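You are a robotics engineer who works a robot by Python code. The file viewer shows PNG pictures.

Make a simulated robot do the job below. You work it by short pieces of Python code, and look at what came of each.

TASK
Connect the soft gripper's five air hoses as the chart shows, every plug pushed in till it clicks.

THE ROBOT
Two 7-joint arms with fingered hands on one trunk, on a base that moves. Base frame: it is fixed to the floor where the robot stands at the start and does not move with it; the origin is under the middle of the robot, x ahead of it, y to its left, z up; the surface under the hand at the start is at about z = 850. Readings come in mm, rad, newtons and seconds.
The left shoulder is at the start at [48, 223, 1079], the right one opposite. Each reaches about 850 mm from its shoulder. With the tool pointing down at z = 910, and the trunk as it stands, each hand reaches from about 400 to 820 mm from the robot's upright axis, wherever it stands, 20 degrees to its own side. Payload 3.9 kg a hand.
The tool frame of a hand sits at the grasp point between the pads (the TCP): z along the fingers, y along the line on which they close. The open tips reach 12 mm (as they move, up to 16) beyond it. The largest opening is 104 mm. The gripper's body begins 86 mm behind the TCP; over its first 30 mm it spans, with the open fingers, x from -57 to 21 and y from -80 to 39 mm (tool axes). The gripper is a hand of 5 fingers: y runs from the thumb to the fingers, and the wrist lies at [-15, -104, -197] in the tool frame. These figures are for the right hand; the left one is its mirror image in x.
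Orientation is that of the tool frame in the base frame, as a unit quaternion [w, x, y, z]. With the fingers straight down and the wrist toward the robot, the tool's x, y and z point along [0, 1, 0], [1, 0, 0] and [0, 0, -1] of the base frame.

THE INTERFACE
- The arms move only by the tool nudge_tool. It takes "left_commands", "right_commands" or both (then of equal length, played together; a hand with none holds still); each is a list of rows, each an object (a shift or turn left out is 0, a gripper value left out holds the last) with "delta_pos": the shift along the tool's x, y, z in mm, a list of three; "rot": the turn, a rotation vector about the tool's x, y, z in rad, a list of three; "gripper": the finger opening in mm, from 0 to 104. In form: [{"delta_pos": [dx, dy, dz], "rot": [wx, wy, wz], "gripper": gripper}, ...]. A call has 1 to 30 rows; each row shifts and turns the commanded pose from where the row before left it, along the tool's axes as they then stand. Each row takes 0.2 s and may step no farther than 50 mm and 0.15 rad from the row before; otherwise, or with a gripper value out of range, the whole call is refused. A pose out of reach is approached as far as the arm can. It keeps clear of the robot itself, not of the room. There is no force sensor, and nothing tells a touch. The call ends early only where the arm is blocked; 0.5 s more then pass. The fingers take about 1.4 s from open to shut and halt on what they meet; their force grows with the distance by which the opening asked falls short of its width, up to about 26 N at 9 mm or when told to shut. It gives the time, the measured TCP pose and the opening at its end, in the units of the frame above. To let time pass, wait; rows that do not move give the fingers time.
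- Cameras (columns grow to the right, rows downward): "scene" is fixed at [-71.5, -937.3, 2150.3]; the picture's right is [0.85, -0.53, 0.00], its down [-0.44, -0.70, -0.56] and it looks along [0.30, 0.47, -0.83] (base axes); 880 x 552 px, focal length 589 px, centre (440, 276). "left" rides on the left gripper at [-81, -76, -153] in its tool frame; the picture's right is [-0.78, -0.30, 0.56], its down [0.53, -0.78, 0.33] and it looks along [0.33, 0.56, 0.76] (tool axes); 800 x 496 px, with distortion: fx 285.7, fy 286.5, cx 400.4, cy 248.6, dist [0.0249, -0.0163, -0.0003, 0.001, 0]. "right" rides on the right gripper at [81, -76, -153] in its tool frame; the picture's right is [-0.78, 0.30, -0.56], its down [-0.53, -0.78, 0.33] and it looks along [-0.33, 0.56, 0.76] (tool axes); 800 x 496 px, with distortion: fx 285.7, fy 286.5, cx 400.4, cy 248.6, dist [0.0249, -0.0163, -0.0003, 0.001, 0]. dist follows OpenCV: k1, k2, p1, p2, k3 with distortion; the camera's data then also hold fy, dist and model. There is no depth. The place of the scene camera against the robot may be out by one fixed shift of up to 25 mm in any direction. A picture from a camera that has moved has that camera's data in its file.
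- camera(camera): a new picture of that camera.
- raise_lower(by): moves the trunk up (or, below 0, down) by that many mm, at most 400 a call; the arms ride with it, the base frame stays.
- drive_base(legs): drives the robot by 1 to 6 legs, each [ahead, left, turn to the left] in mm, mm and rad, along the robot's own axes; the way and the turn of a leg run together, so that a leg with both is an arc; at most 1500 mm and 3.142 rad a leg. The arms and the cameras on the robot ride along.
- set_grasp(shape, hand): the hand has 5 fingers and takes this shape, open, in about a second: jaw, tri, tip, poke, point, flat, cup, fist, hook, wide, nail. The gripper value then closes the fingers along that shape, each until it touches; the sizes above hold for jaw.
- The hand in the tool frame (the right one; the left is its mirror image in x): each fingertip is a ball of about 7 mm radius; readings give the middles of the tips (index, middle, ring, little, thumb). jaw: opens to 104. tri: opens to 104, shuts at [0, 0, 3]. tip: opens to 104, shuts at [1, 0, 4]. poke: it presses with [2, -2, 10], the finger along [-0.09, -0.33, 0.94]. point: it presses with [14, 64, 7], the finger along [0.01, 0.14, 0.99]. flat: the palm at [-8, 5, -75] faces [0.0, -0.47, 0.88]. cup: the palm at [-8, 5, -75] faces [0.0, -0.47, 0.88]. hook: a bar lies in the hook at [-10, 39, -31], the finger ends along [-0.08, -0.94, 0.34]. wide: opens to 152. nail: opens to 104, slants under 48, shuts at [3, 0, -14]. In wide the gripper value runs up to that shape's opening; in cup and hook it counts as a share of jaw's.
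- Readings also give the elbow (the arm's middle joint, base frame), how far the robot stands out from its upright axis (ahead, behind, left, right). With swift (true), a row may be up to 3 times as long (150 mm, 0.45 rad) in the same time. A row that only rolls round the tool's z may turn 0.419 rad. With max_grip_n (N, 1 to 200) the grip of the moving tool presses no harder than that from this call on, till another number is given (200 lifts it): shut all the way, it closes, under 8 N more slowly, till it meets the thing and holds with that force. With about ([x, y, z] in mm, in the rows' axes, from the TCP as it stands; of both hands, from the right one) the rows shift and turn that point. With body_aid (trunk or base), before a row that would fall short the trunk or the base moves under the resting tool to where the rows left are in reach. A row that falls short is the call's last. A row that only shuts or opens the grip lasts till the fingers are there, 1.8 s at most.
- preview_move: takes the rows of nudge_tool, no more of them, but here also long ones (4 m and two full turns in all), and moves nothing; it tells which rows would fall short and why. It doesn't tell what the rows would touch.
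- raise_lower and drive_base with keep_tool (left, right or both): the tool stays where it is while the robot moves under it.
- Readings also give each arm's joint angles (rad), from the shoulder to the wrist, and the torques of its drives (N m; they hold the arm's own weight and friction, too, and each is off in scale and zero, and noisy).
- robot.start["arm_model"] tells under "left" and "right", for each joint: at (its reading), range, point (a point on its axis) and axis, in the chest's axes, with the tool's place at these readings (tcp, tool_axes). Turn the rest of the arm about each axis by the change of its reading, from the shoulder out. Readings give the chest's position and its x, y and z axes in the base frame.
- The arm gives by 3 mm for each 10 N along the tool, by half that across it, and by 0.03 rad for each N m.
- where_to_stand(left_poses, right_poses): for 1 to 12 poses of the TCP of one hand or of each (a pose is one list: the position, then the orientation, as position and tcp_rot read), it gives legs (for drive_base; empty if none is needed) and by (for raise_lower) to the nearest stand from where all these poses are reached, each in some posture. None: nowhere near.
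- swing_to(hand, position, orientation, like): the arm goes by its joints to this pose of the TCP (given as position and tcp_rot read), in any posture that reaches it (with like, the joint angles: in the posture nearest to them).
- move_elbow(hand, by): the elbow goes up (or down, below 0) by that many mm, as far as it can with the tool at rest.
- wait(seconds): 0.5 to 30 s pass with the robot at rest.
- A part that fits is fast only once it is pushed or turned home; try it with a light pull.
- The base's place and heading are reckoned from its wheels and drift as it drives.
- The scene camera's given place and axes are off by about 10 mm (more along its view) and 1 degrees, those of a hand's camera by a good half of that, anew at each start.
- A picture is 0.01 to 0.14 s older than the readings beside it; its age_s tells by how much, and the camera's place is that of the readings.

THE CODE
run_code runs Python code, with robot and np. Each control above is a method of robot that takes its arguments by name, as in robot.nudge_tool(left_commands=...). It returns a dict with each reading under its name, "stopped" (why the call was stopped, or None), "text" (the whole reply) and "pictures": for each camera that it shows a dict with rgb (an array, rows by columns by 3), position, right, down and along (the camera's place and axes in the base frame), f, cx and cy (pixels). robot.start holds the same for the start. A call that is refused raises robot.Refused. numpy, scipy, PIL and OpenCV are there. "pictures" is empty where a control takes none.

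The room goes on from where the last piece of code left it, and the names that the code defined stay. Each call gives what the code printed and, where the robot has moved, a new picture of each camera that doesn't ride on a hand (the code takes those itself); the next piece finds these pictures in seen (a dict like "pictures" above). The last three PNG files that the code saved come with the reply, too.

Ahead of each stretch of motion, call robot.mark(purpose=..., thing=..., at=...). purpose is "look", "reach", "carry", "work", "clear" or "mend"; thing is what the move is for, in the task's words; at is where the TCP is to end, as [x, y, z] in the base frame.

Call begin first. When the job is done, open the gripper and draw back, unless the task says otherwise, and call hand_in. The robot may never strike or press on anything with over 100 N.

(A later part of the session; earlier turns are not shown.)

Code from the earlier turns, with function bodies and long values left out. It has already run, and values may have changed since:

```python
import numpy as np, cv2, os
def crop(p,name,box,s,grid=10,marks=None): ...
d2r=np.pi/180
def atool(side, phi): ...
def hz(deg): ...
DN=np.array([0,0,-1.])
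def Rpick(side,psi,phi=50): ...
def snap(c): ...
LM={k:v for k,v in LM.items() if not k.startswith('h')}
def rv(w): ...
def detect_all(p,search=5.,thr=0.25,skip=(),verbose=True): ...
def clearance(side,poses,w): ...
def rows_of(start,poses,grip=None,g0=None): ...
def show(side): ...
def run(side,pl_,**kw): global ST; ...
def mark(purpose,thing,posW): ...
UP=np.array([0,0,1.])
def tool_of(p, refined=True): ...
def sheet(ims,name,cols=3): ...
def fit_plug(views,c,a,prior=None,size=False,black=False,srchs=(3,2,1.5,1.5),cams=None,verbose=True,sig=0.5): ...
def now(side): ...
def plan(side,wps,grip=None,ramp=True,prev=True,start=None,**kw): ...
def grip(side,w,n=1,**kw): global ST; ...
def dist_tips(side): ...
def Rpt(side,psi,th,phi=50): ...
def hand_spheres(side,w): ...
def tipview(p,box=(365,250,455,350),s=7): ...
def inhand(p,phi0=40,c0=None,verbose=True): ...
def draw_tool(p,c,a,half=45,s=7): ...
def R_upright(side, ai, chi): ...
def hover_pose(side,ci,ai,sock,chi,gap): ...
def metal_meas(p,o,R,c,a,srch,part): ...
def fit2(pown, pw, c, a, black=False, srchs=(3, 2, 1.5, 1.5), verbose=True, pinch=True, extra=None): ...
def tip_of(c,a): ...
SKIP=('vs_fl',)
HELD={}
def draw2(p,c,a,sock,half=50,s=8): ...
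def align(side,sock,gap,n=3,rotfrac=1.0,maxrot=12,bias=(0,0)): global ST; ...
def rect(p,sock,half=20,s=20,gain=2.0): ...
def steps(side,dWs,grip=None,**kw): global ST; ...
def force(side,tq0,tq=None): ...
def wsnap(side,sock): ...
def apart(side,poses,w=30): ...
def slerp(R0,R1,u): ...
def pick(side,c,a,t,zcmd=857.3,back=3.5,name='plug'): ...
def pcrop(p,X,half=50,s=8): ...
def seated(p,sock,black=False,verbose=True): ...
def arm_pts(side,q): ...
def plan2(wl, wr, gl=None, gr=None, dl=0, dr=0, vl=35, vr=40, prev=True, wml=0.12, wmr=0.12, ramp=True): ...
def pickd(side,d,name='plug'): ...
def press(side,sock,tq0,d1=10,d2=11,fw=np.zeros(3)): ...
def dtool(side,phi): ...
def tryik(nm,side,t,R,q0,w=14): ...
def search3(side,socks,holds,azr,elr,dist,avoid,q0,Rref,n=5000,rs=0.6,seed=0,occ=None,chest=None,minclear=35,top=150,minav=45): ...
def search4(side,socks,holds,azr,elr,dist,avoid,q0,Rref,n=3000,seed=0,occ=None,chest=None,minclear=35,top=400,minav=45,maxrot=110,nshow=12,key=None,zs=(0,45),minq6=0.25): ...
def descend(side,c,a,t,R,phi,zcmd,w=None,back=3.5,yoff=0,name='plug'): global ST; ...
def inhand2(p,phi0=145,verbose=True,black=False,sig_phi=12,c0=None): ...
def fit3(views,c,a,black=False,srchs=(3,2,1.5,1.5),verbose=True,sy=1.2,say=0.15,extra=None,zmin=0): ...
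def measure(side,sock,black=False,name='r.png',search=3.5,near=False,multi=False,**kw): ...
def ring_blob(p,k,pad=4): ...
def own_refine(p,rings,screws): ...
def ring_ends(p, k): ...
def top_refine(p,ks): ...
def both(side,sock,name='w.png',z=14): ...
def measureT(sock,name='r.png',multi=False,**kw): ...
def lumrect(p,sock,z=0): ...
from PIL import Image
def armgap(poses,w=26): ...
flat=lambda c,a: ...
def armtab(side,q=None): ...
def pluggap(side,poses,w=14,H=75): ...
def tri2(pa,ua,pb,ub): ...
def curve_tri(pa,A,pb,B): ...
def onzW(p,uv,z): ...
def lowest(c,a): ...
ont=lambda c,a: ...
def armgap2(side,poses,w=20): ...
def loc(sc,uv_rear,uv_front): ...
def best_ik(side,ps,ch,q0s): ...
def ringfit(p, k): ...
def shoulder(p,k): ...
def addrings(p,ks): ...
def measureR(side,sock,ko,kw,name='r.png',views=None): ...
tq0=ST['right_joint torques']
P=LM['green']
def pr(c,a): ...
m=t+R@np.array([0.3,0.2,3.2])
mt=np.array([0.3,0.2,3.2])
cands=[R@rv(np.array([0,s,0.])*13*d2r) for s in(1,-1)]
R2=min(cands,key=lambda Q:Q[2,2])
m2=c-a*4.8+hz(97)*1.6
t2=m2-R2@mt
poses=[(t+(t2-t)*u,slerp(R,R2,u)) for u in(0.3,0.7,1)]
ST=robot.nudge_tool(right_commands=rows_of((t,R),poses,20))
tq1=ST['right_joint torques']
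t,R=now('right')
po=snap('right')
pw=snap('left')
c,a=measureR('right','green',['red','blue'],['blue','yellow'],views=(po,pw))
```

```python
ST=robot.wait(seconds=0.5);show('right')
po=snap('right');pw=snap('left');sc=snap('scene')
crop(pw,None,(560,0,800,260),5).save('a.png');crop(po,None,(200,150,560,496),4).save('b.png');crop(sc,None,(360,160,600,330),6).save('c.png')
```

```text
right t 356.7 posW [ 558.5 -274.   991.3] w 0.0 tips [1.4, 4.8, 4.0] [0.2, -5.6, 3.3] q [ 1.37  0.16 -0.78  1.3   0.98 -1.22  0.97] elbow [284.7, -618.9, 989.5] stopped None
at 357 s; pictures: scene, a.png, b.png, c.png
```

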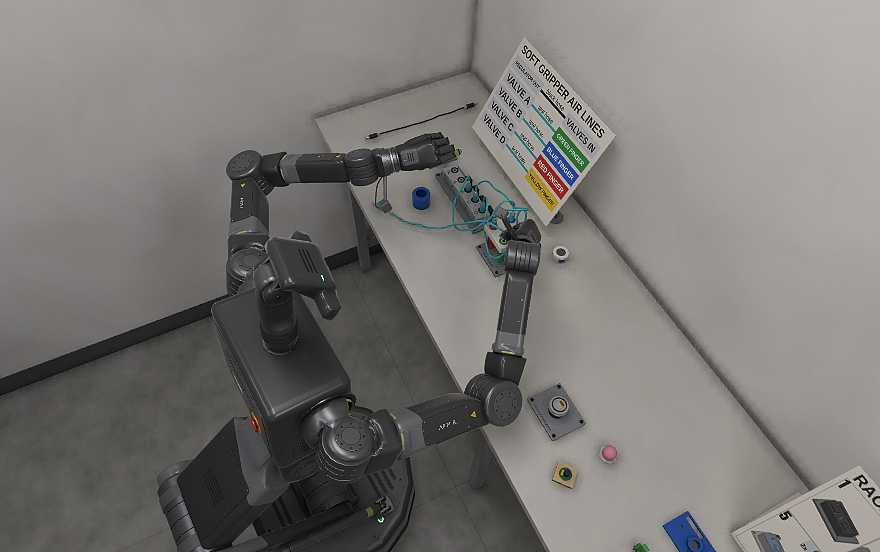

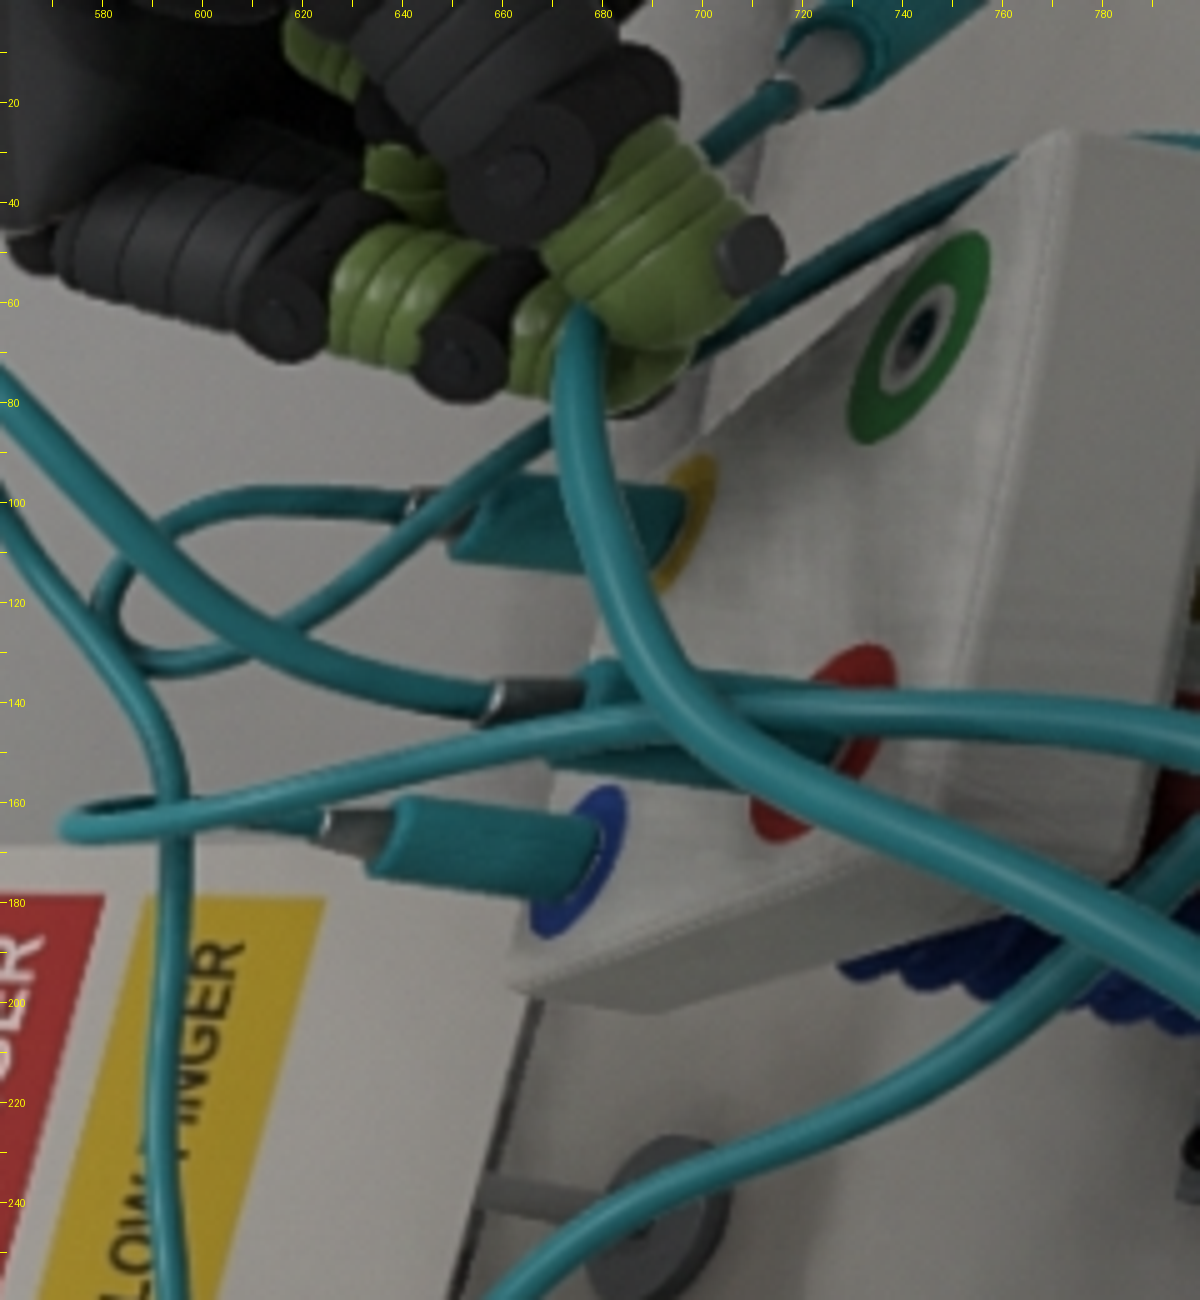

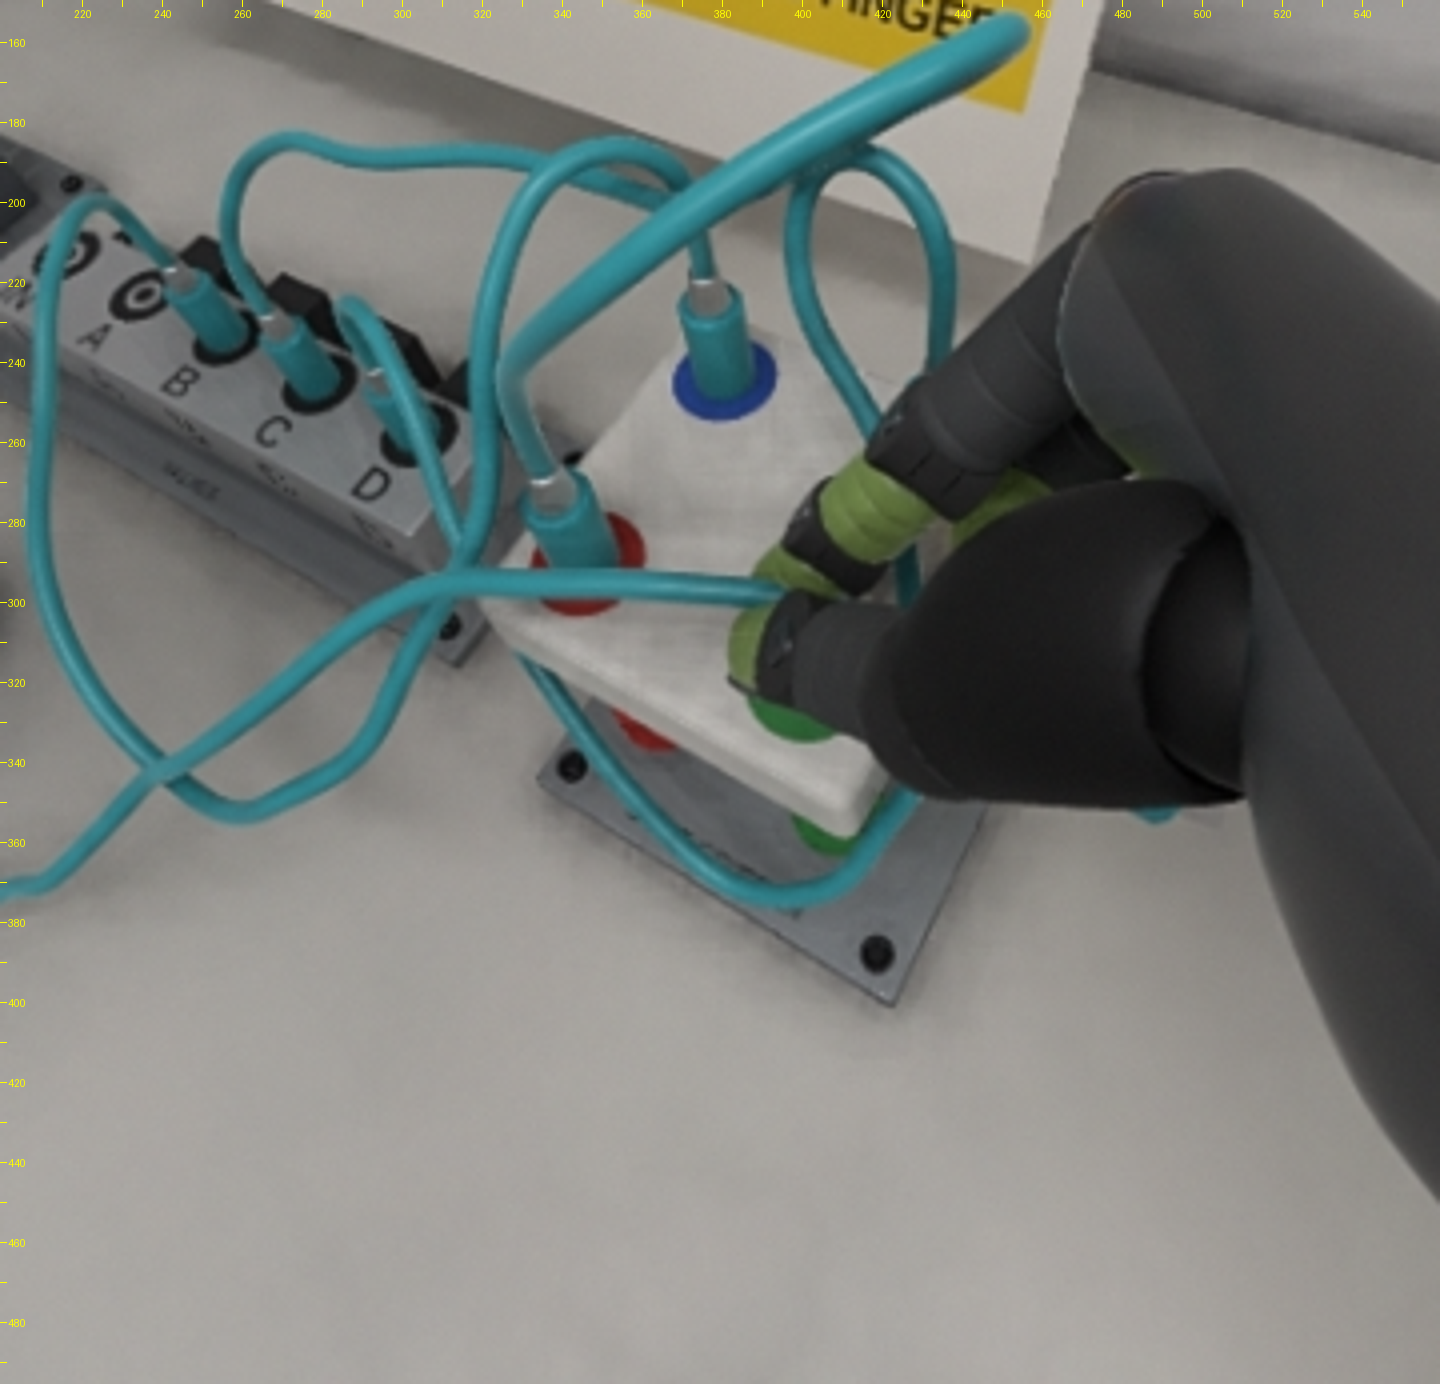

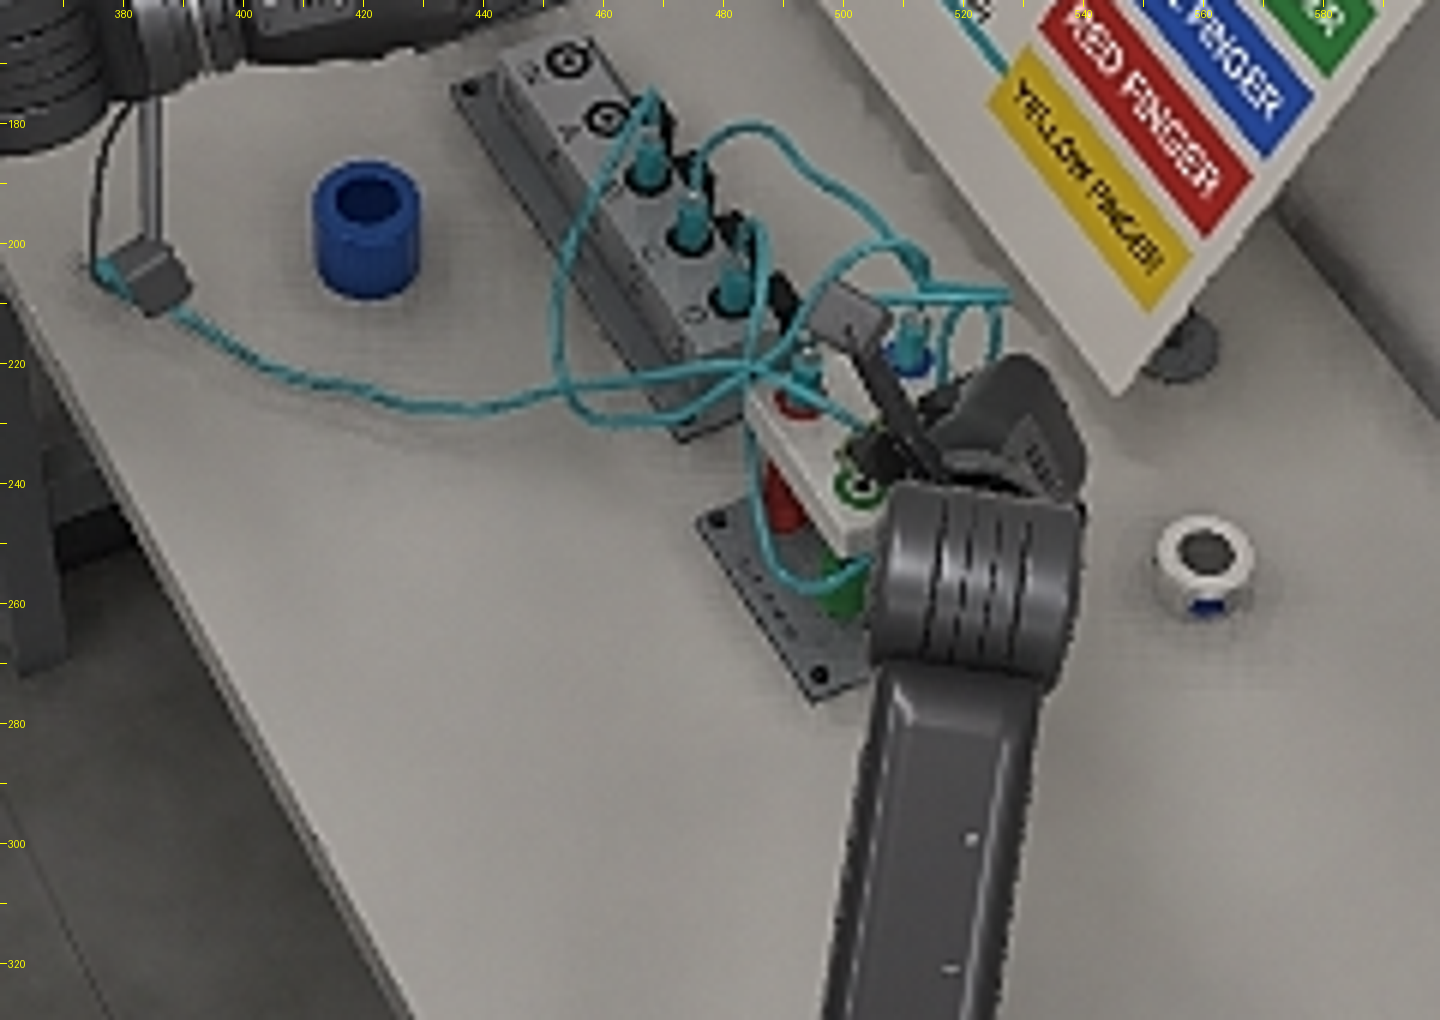

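```python
import inspect
sc=snap('scene');pr=snap('right');pl=snap('left')
Image.fromarray(pr['rgb']).resize((1600,992),Image.BICUBIC).save('r.png')
Image.fromarray(pl['rgb']).resize((1600,992),Image.BICUBIC).save('l.png')
crop(sc,'s.png',(330,130,620,380),5)
print(now('right'),now('left'));print(ST['text'])
```

```text
(array([ 558.987, -274.731,  993.439]), array([[-0.081,  0.992, -0.094],
       [ 0.755,  0.123,  0.644],
       [ 0.651, -0.019, -0.759]])) (array([ 523.068,  -78.33 , 1120.509]), array([[ 0.166,  0.344,  0.924],
       [ 0.7  , -0.701,  0.135],
       [ 0.695,  0.625, -0.357]]))
t: 356.7
left_position: [525.6, -82.7, 1119.0]
left_tcp_rot: [0.166, 0.747, 0.349, 0.542]
left_gripper_width: 24.5
left_shape: tip
left_fingertips: [[-1.2, 19.8, 4.2], [8.6, -4.3, -48.0], [25.1, -7.8, -55.7], [37.0, -7.9, -62.0], [0.0, -20.7, 2.9]]
left_joint angles: [1.422, 1.237, -1.04, 2.059, 0.368, -0.501, 0.384]
left_joint torques: [10.8, 2.56, 6.84, -0.54, -0.5, 0.63, 0.01]
left_elbow: [92.1, 167.2, 1054.0]
right_position: [560.5, -281.5, 991.3]
right_tcp_rot: [-0.266, 0.624, 0.7, 0.224]
right_gripper_width: 0.0
right_shape: tip
right_fingertips: [[1.4, 4.8, 4.0], [-8.2, -2.6, -58.2], [-25.6, -5.8, -65.1], [-35.9, -7.4, -70.1], [0.2, -5.6, 3.3]]
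right_joint angles: [1.372, 0.157, -0.784, 1.3, 0.979, -1.215, 0.969]
right_joint torques: [17.77, -1.41, 5.09, 4.03, 0.04, 1.03, -0.02]
right_elbow: [284.7, -618.9, 989.5]
trunk travel left (down, up): [-200.0, 191.0]
robot x, y, heading: [-77.3, -356.8, 0.01]
stands out: [688.0, 414.0, 603.0, 336.0]
chest position: [-65.5, -358.1, 1082.8]
chest axes: [[0.991, 0.003, -0.1338], [-0.0032, 1.0, -0.0015], [0.1338, 0.002, 0.991]]
at 357 s; pictures: r.png, l.png, s.png
```

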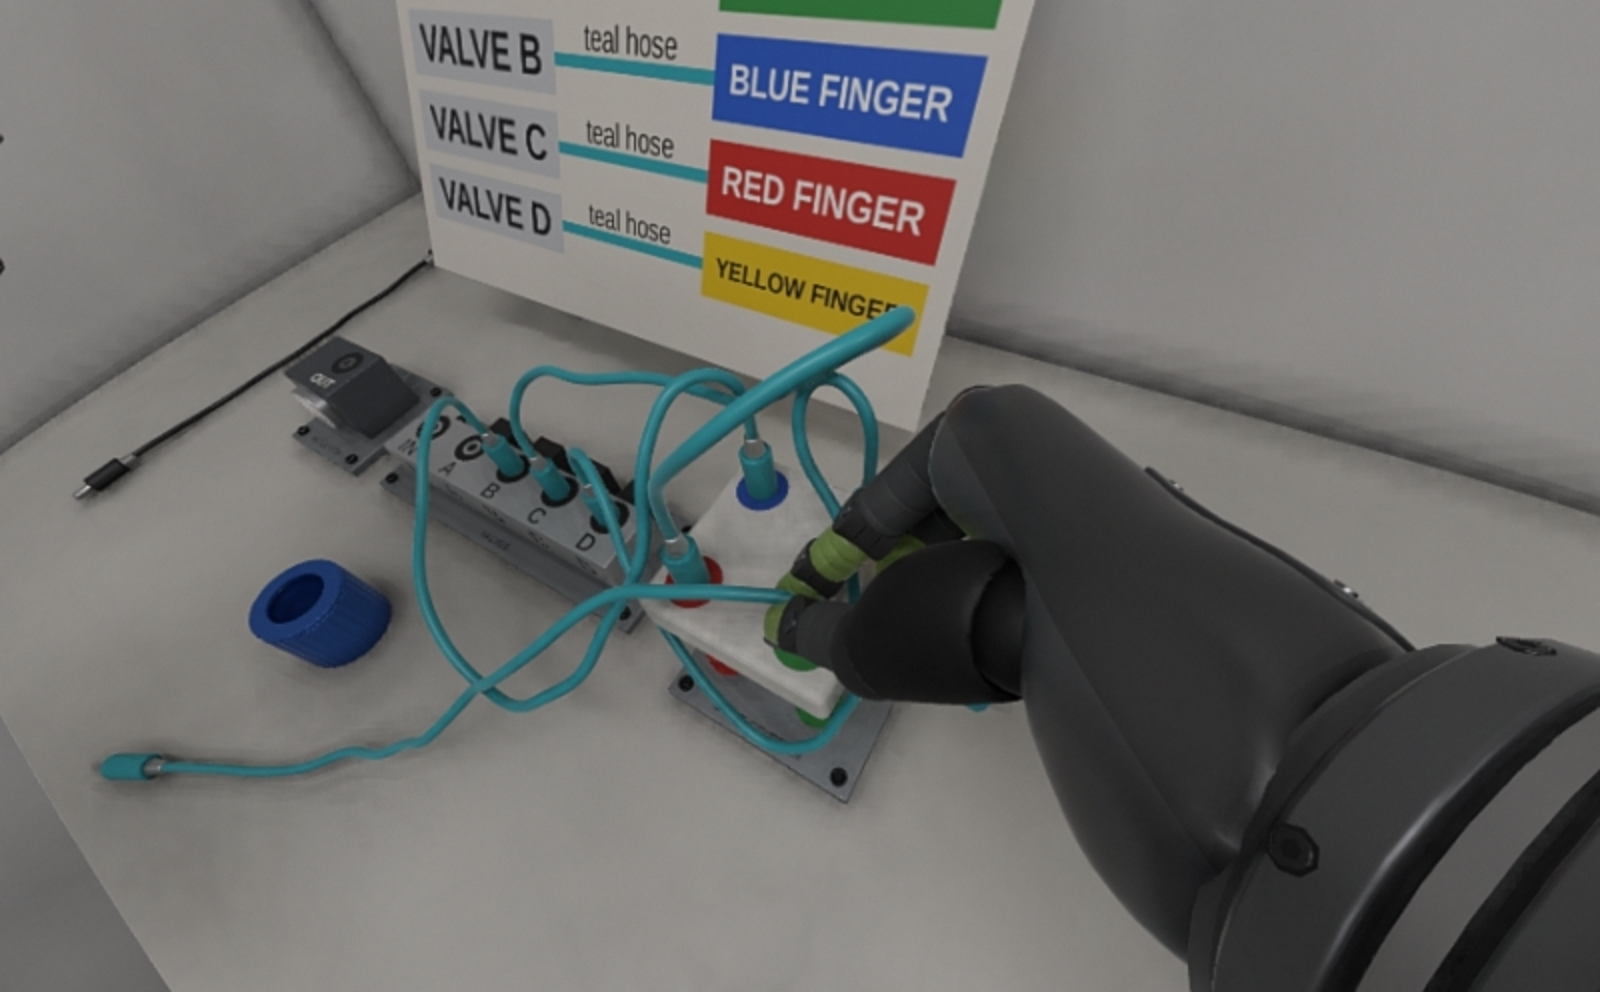

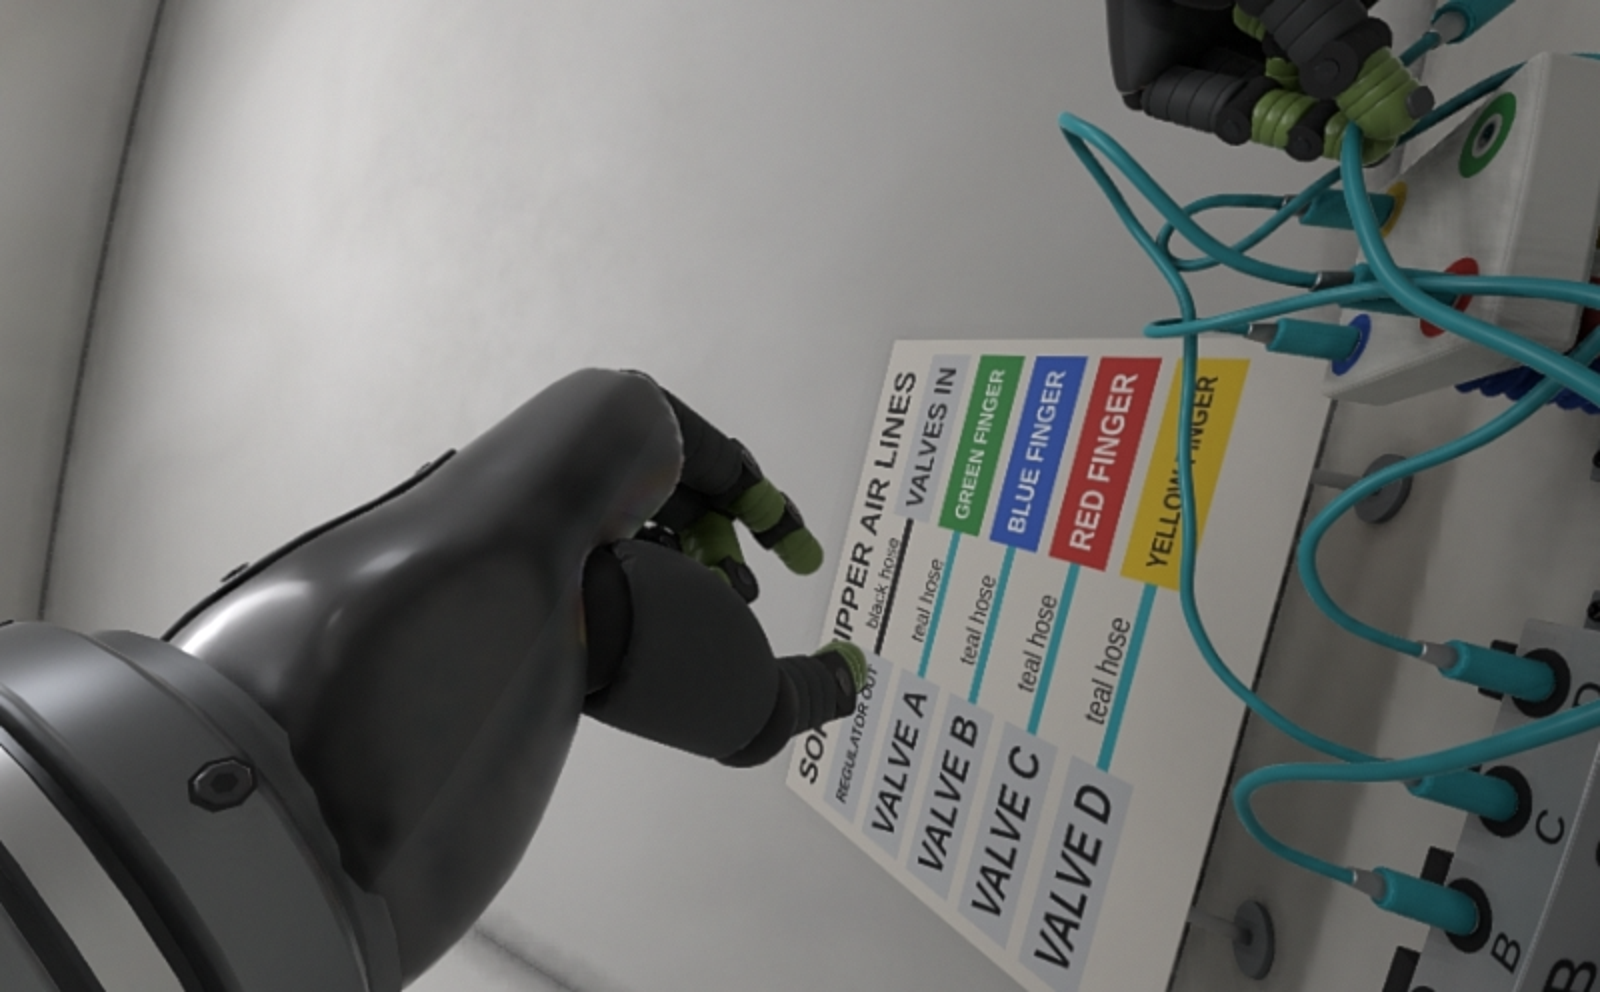

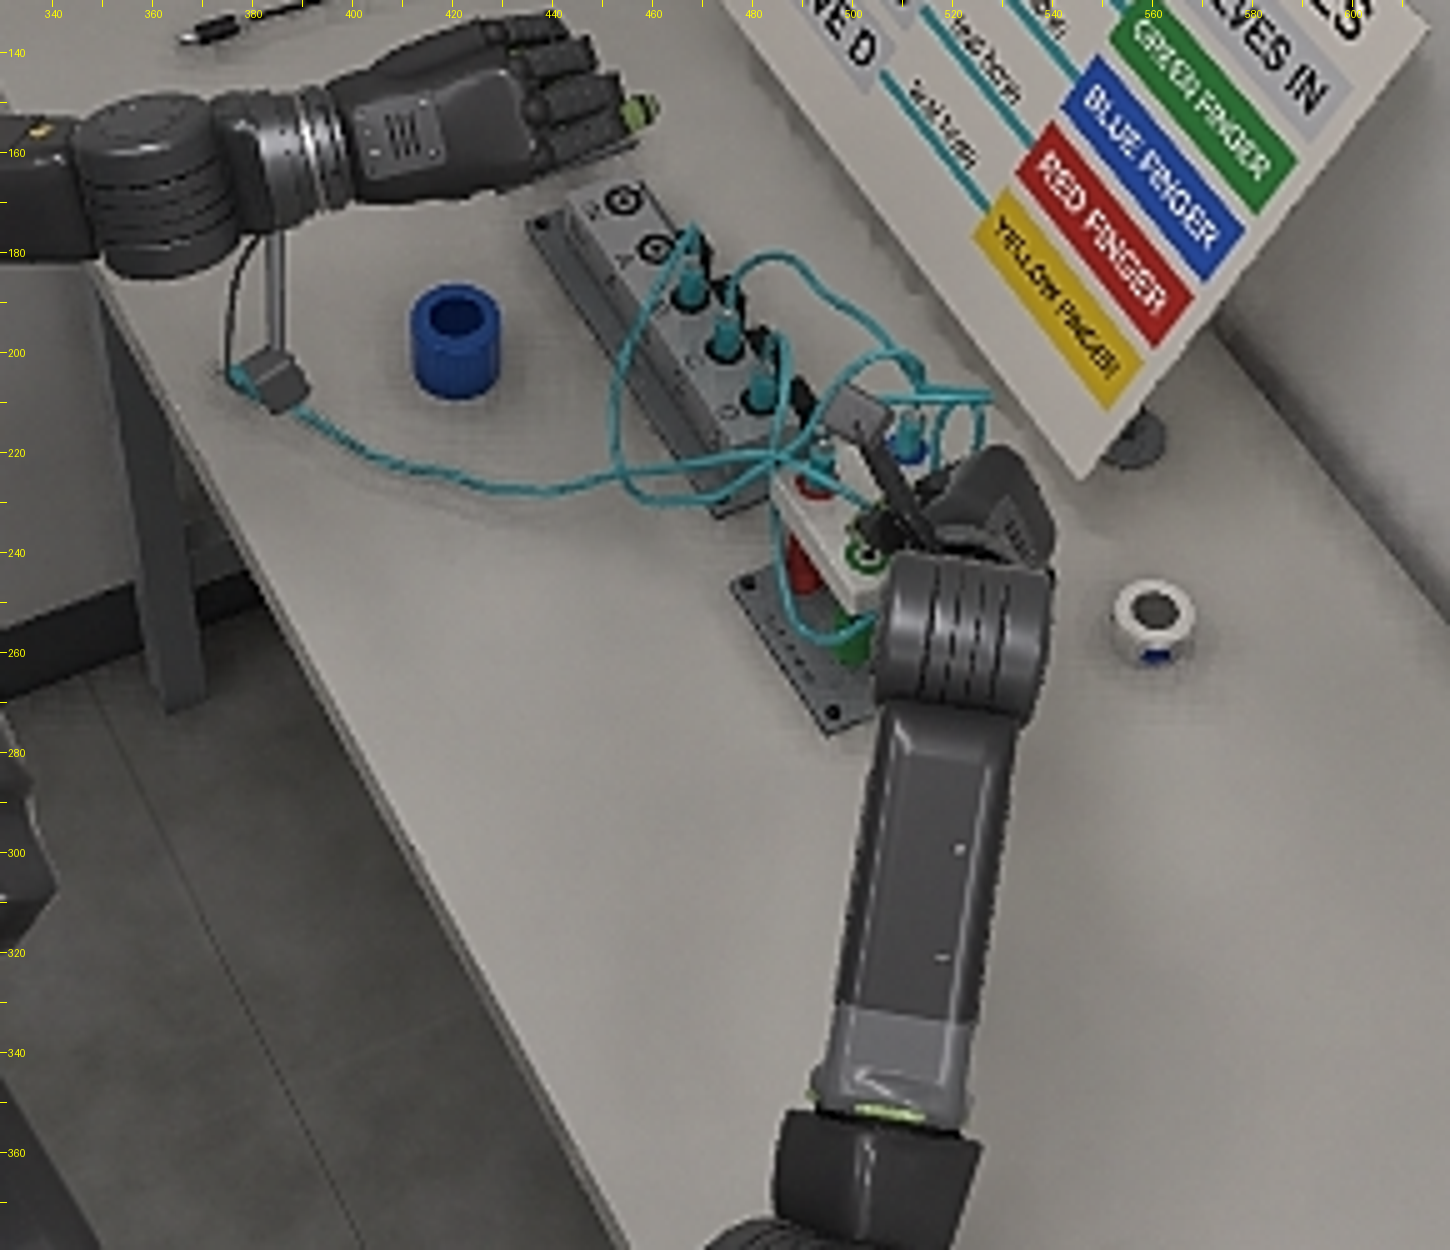

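```python
t,R=now('right')
R1=Rpick('right',-66,50);print(R1.round(2))
wps=[((515,-295,998),slerp(R,R1,0.3)),((470,-345,965),slerp(R,R1,0.75)),((462,-366,915),R1),((458,-358,874),R1)]
pl_=plan('right',wps,vmax=22)
```

```text
[[-0.26  0.91  0.31]
 [ 0.59  0.41 -0.7 ]
 [-0.77  0.   -0.64]]
right 17 rows; clearance {'table': (14.7, 16, 1), 'stand': (24.9, 0, 1)}
every row is in reach
at 357 s; pictures: scene
```

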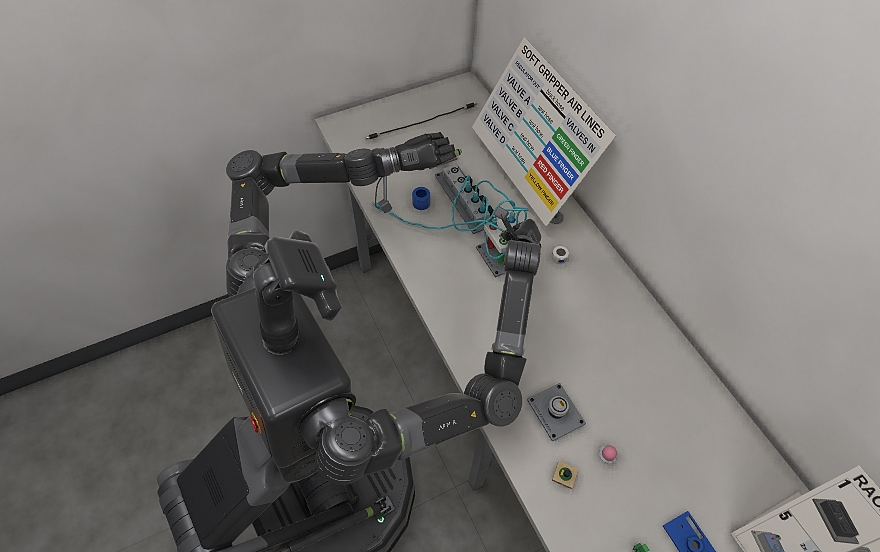

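```python
wps=[((510,-288,998),slerp(R,R1,0.1)),((474,-335,980),slerp(R,R1,0.55)),((468,-374,935),R1)]
pl_=plan('right',wps,vmax=22,wmax=0.1)
mark('mend','green hose plug',wps[-1][0])
run('right',pl_)
sc=snap('scene');pr=snap('right')
Image.fromarray(pr['rgb']).resize((1600,992),Image.BICUBIC).save('r.png')
crop(sc,'s.png',(330,130,620,380),5)
```

```text
right 19 rows; clearance {'stand': (24.7, 0, 1)}
every row is in reach
right t 361.0 posW [ 467.6 -373.7  934.7] w 0.0 tips [1.4, 4.8, 4.0] [0.8, -5.1, 4.1] q [ 1.74  0.11 -1.62  1.7   0.61 -1.88  0.72] elbow [299.4, -600.2, 1087.8] stopped None
  err [-0.4  0.3 -0.3] [-5.  2.  5.]
at 361 s; pictures: scene, r.png, s.png
```

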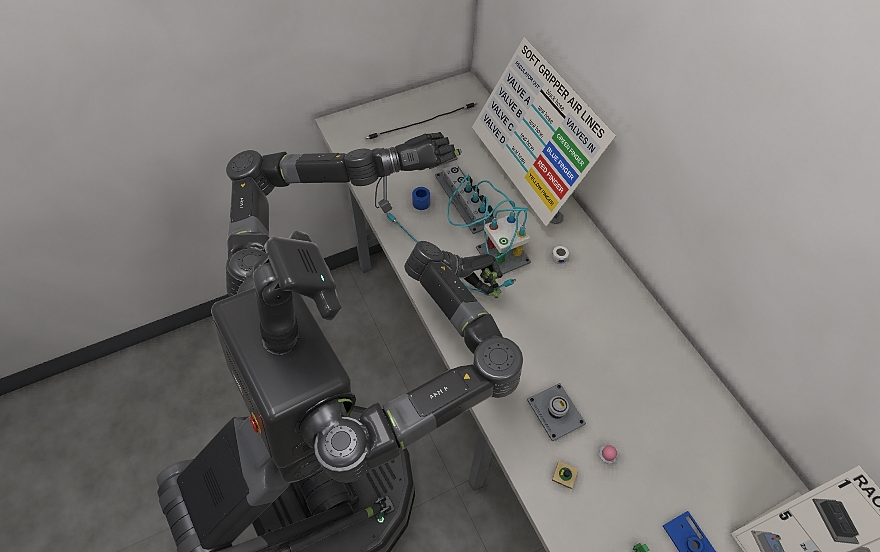

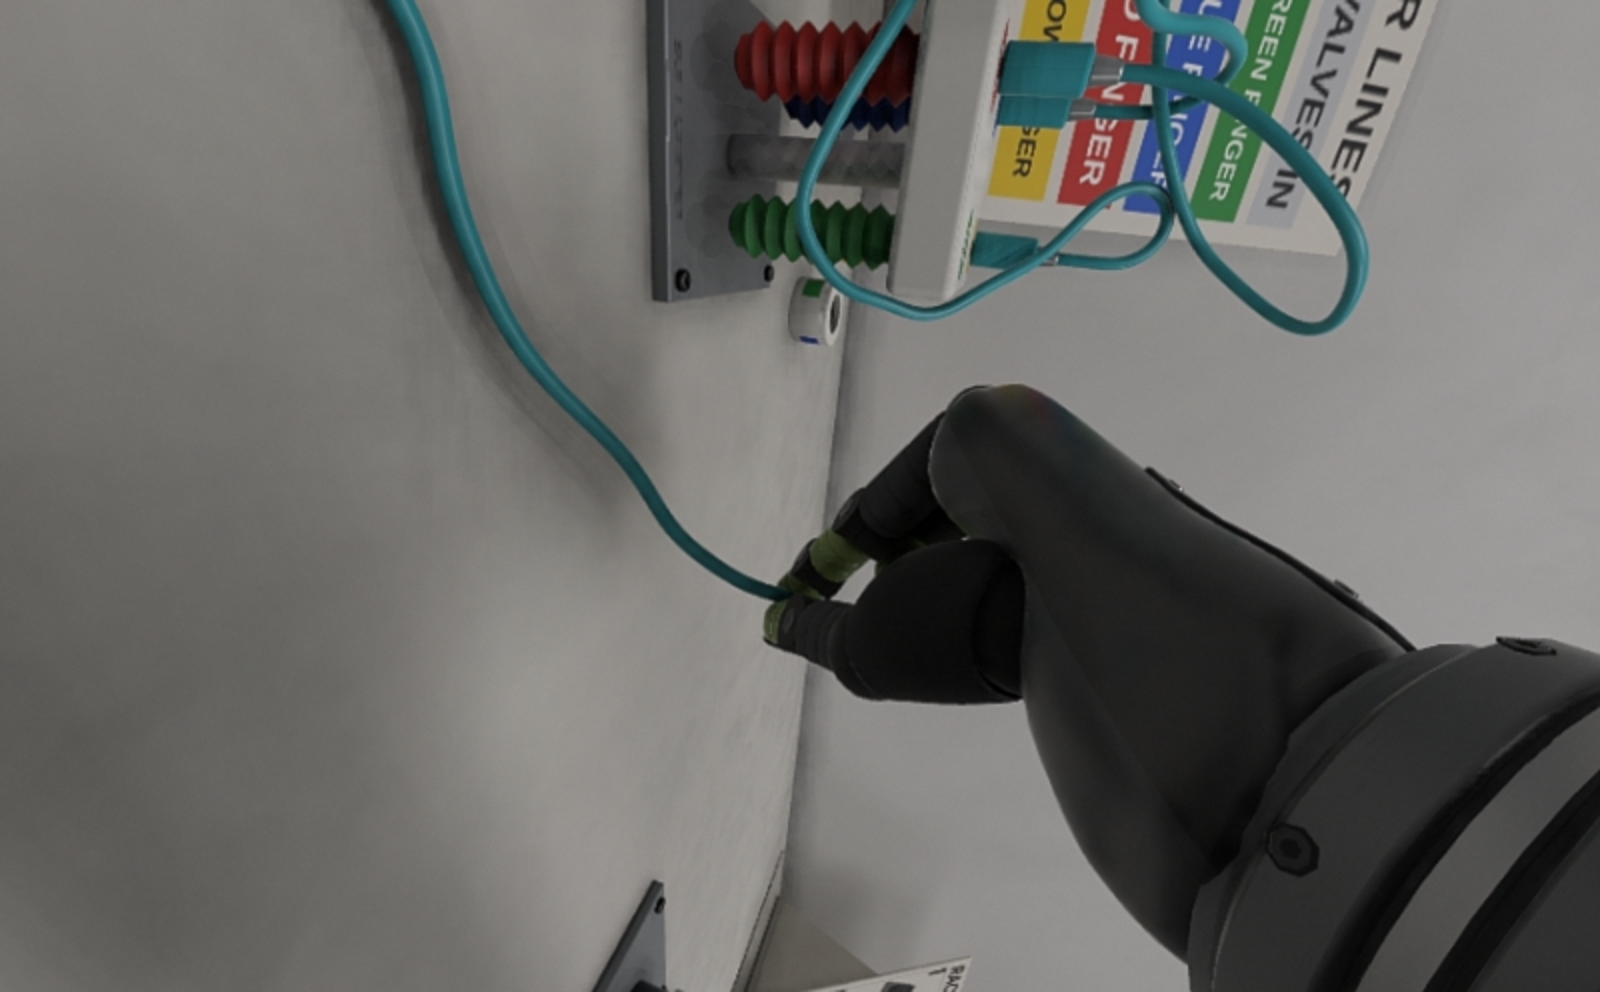

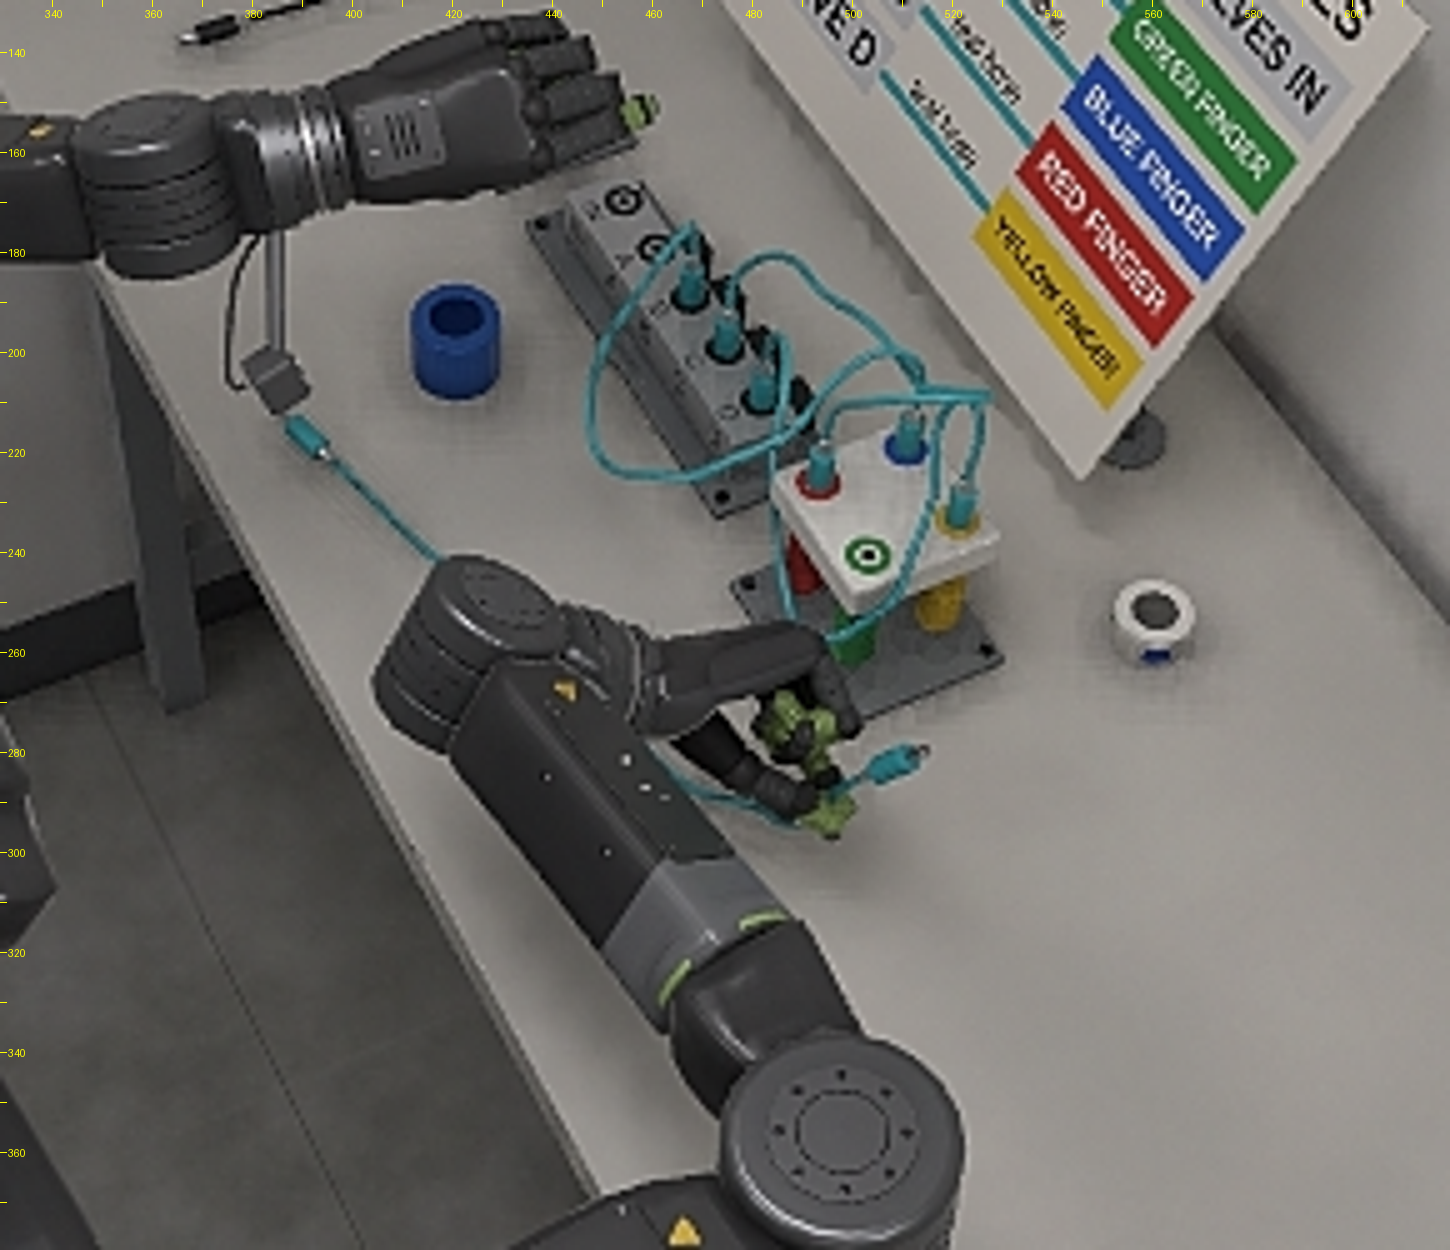

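```python
t,R=now('right')
R2=Rpt('right',-66,35)
wps=[((467,-371,895),slerp(R,R2,0.75)),((466,-369,864),R2)]
pl_=plan('right',wps,vmax=18,wmax=0.11)
mark('mend','green hose plug',wps[-1][0])
run('right',pl_)
grip('right',16)
sc=snap('scene');pr=snap('right')
Image.fromarray(pr['rgb']).resize((1600,992),Image.BICUBIC).save('r.png')
crop(sc,'s.png',(440,240,580,360),8)
```

```text
right 8 rows; clearance {'table': (3.8, 7, 1)}
every row is in reach
right t 363.0 posW [ 465.5 -368.3  864.9] w 0.0 tips [1.4, 4.8, 4.0] [0.8, -5.1, 4.1] q [ 1.49  0.35 -1.39  1.77  0.73 -1.51  0.86] elbow [279.6, -674.3, 1020.0] stopped None
  err [-0.5  0.7  0.9] [ 2. -5. -0.]
right t 364.4 posW [ 465.8 -368.5  864.9] w 16.1 tips [-0.4, 14.7, 4.2] [-0.4, -16.3, 3.0] q [ 1.5   0.35 -1.39  1.77  0.73 -1.51  0.85] elbow [279.6, -674.3, 1020.0] stopped None
at 364 s; pictures: scene, r.png, s.png
```

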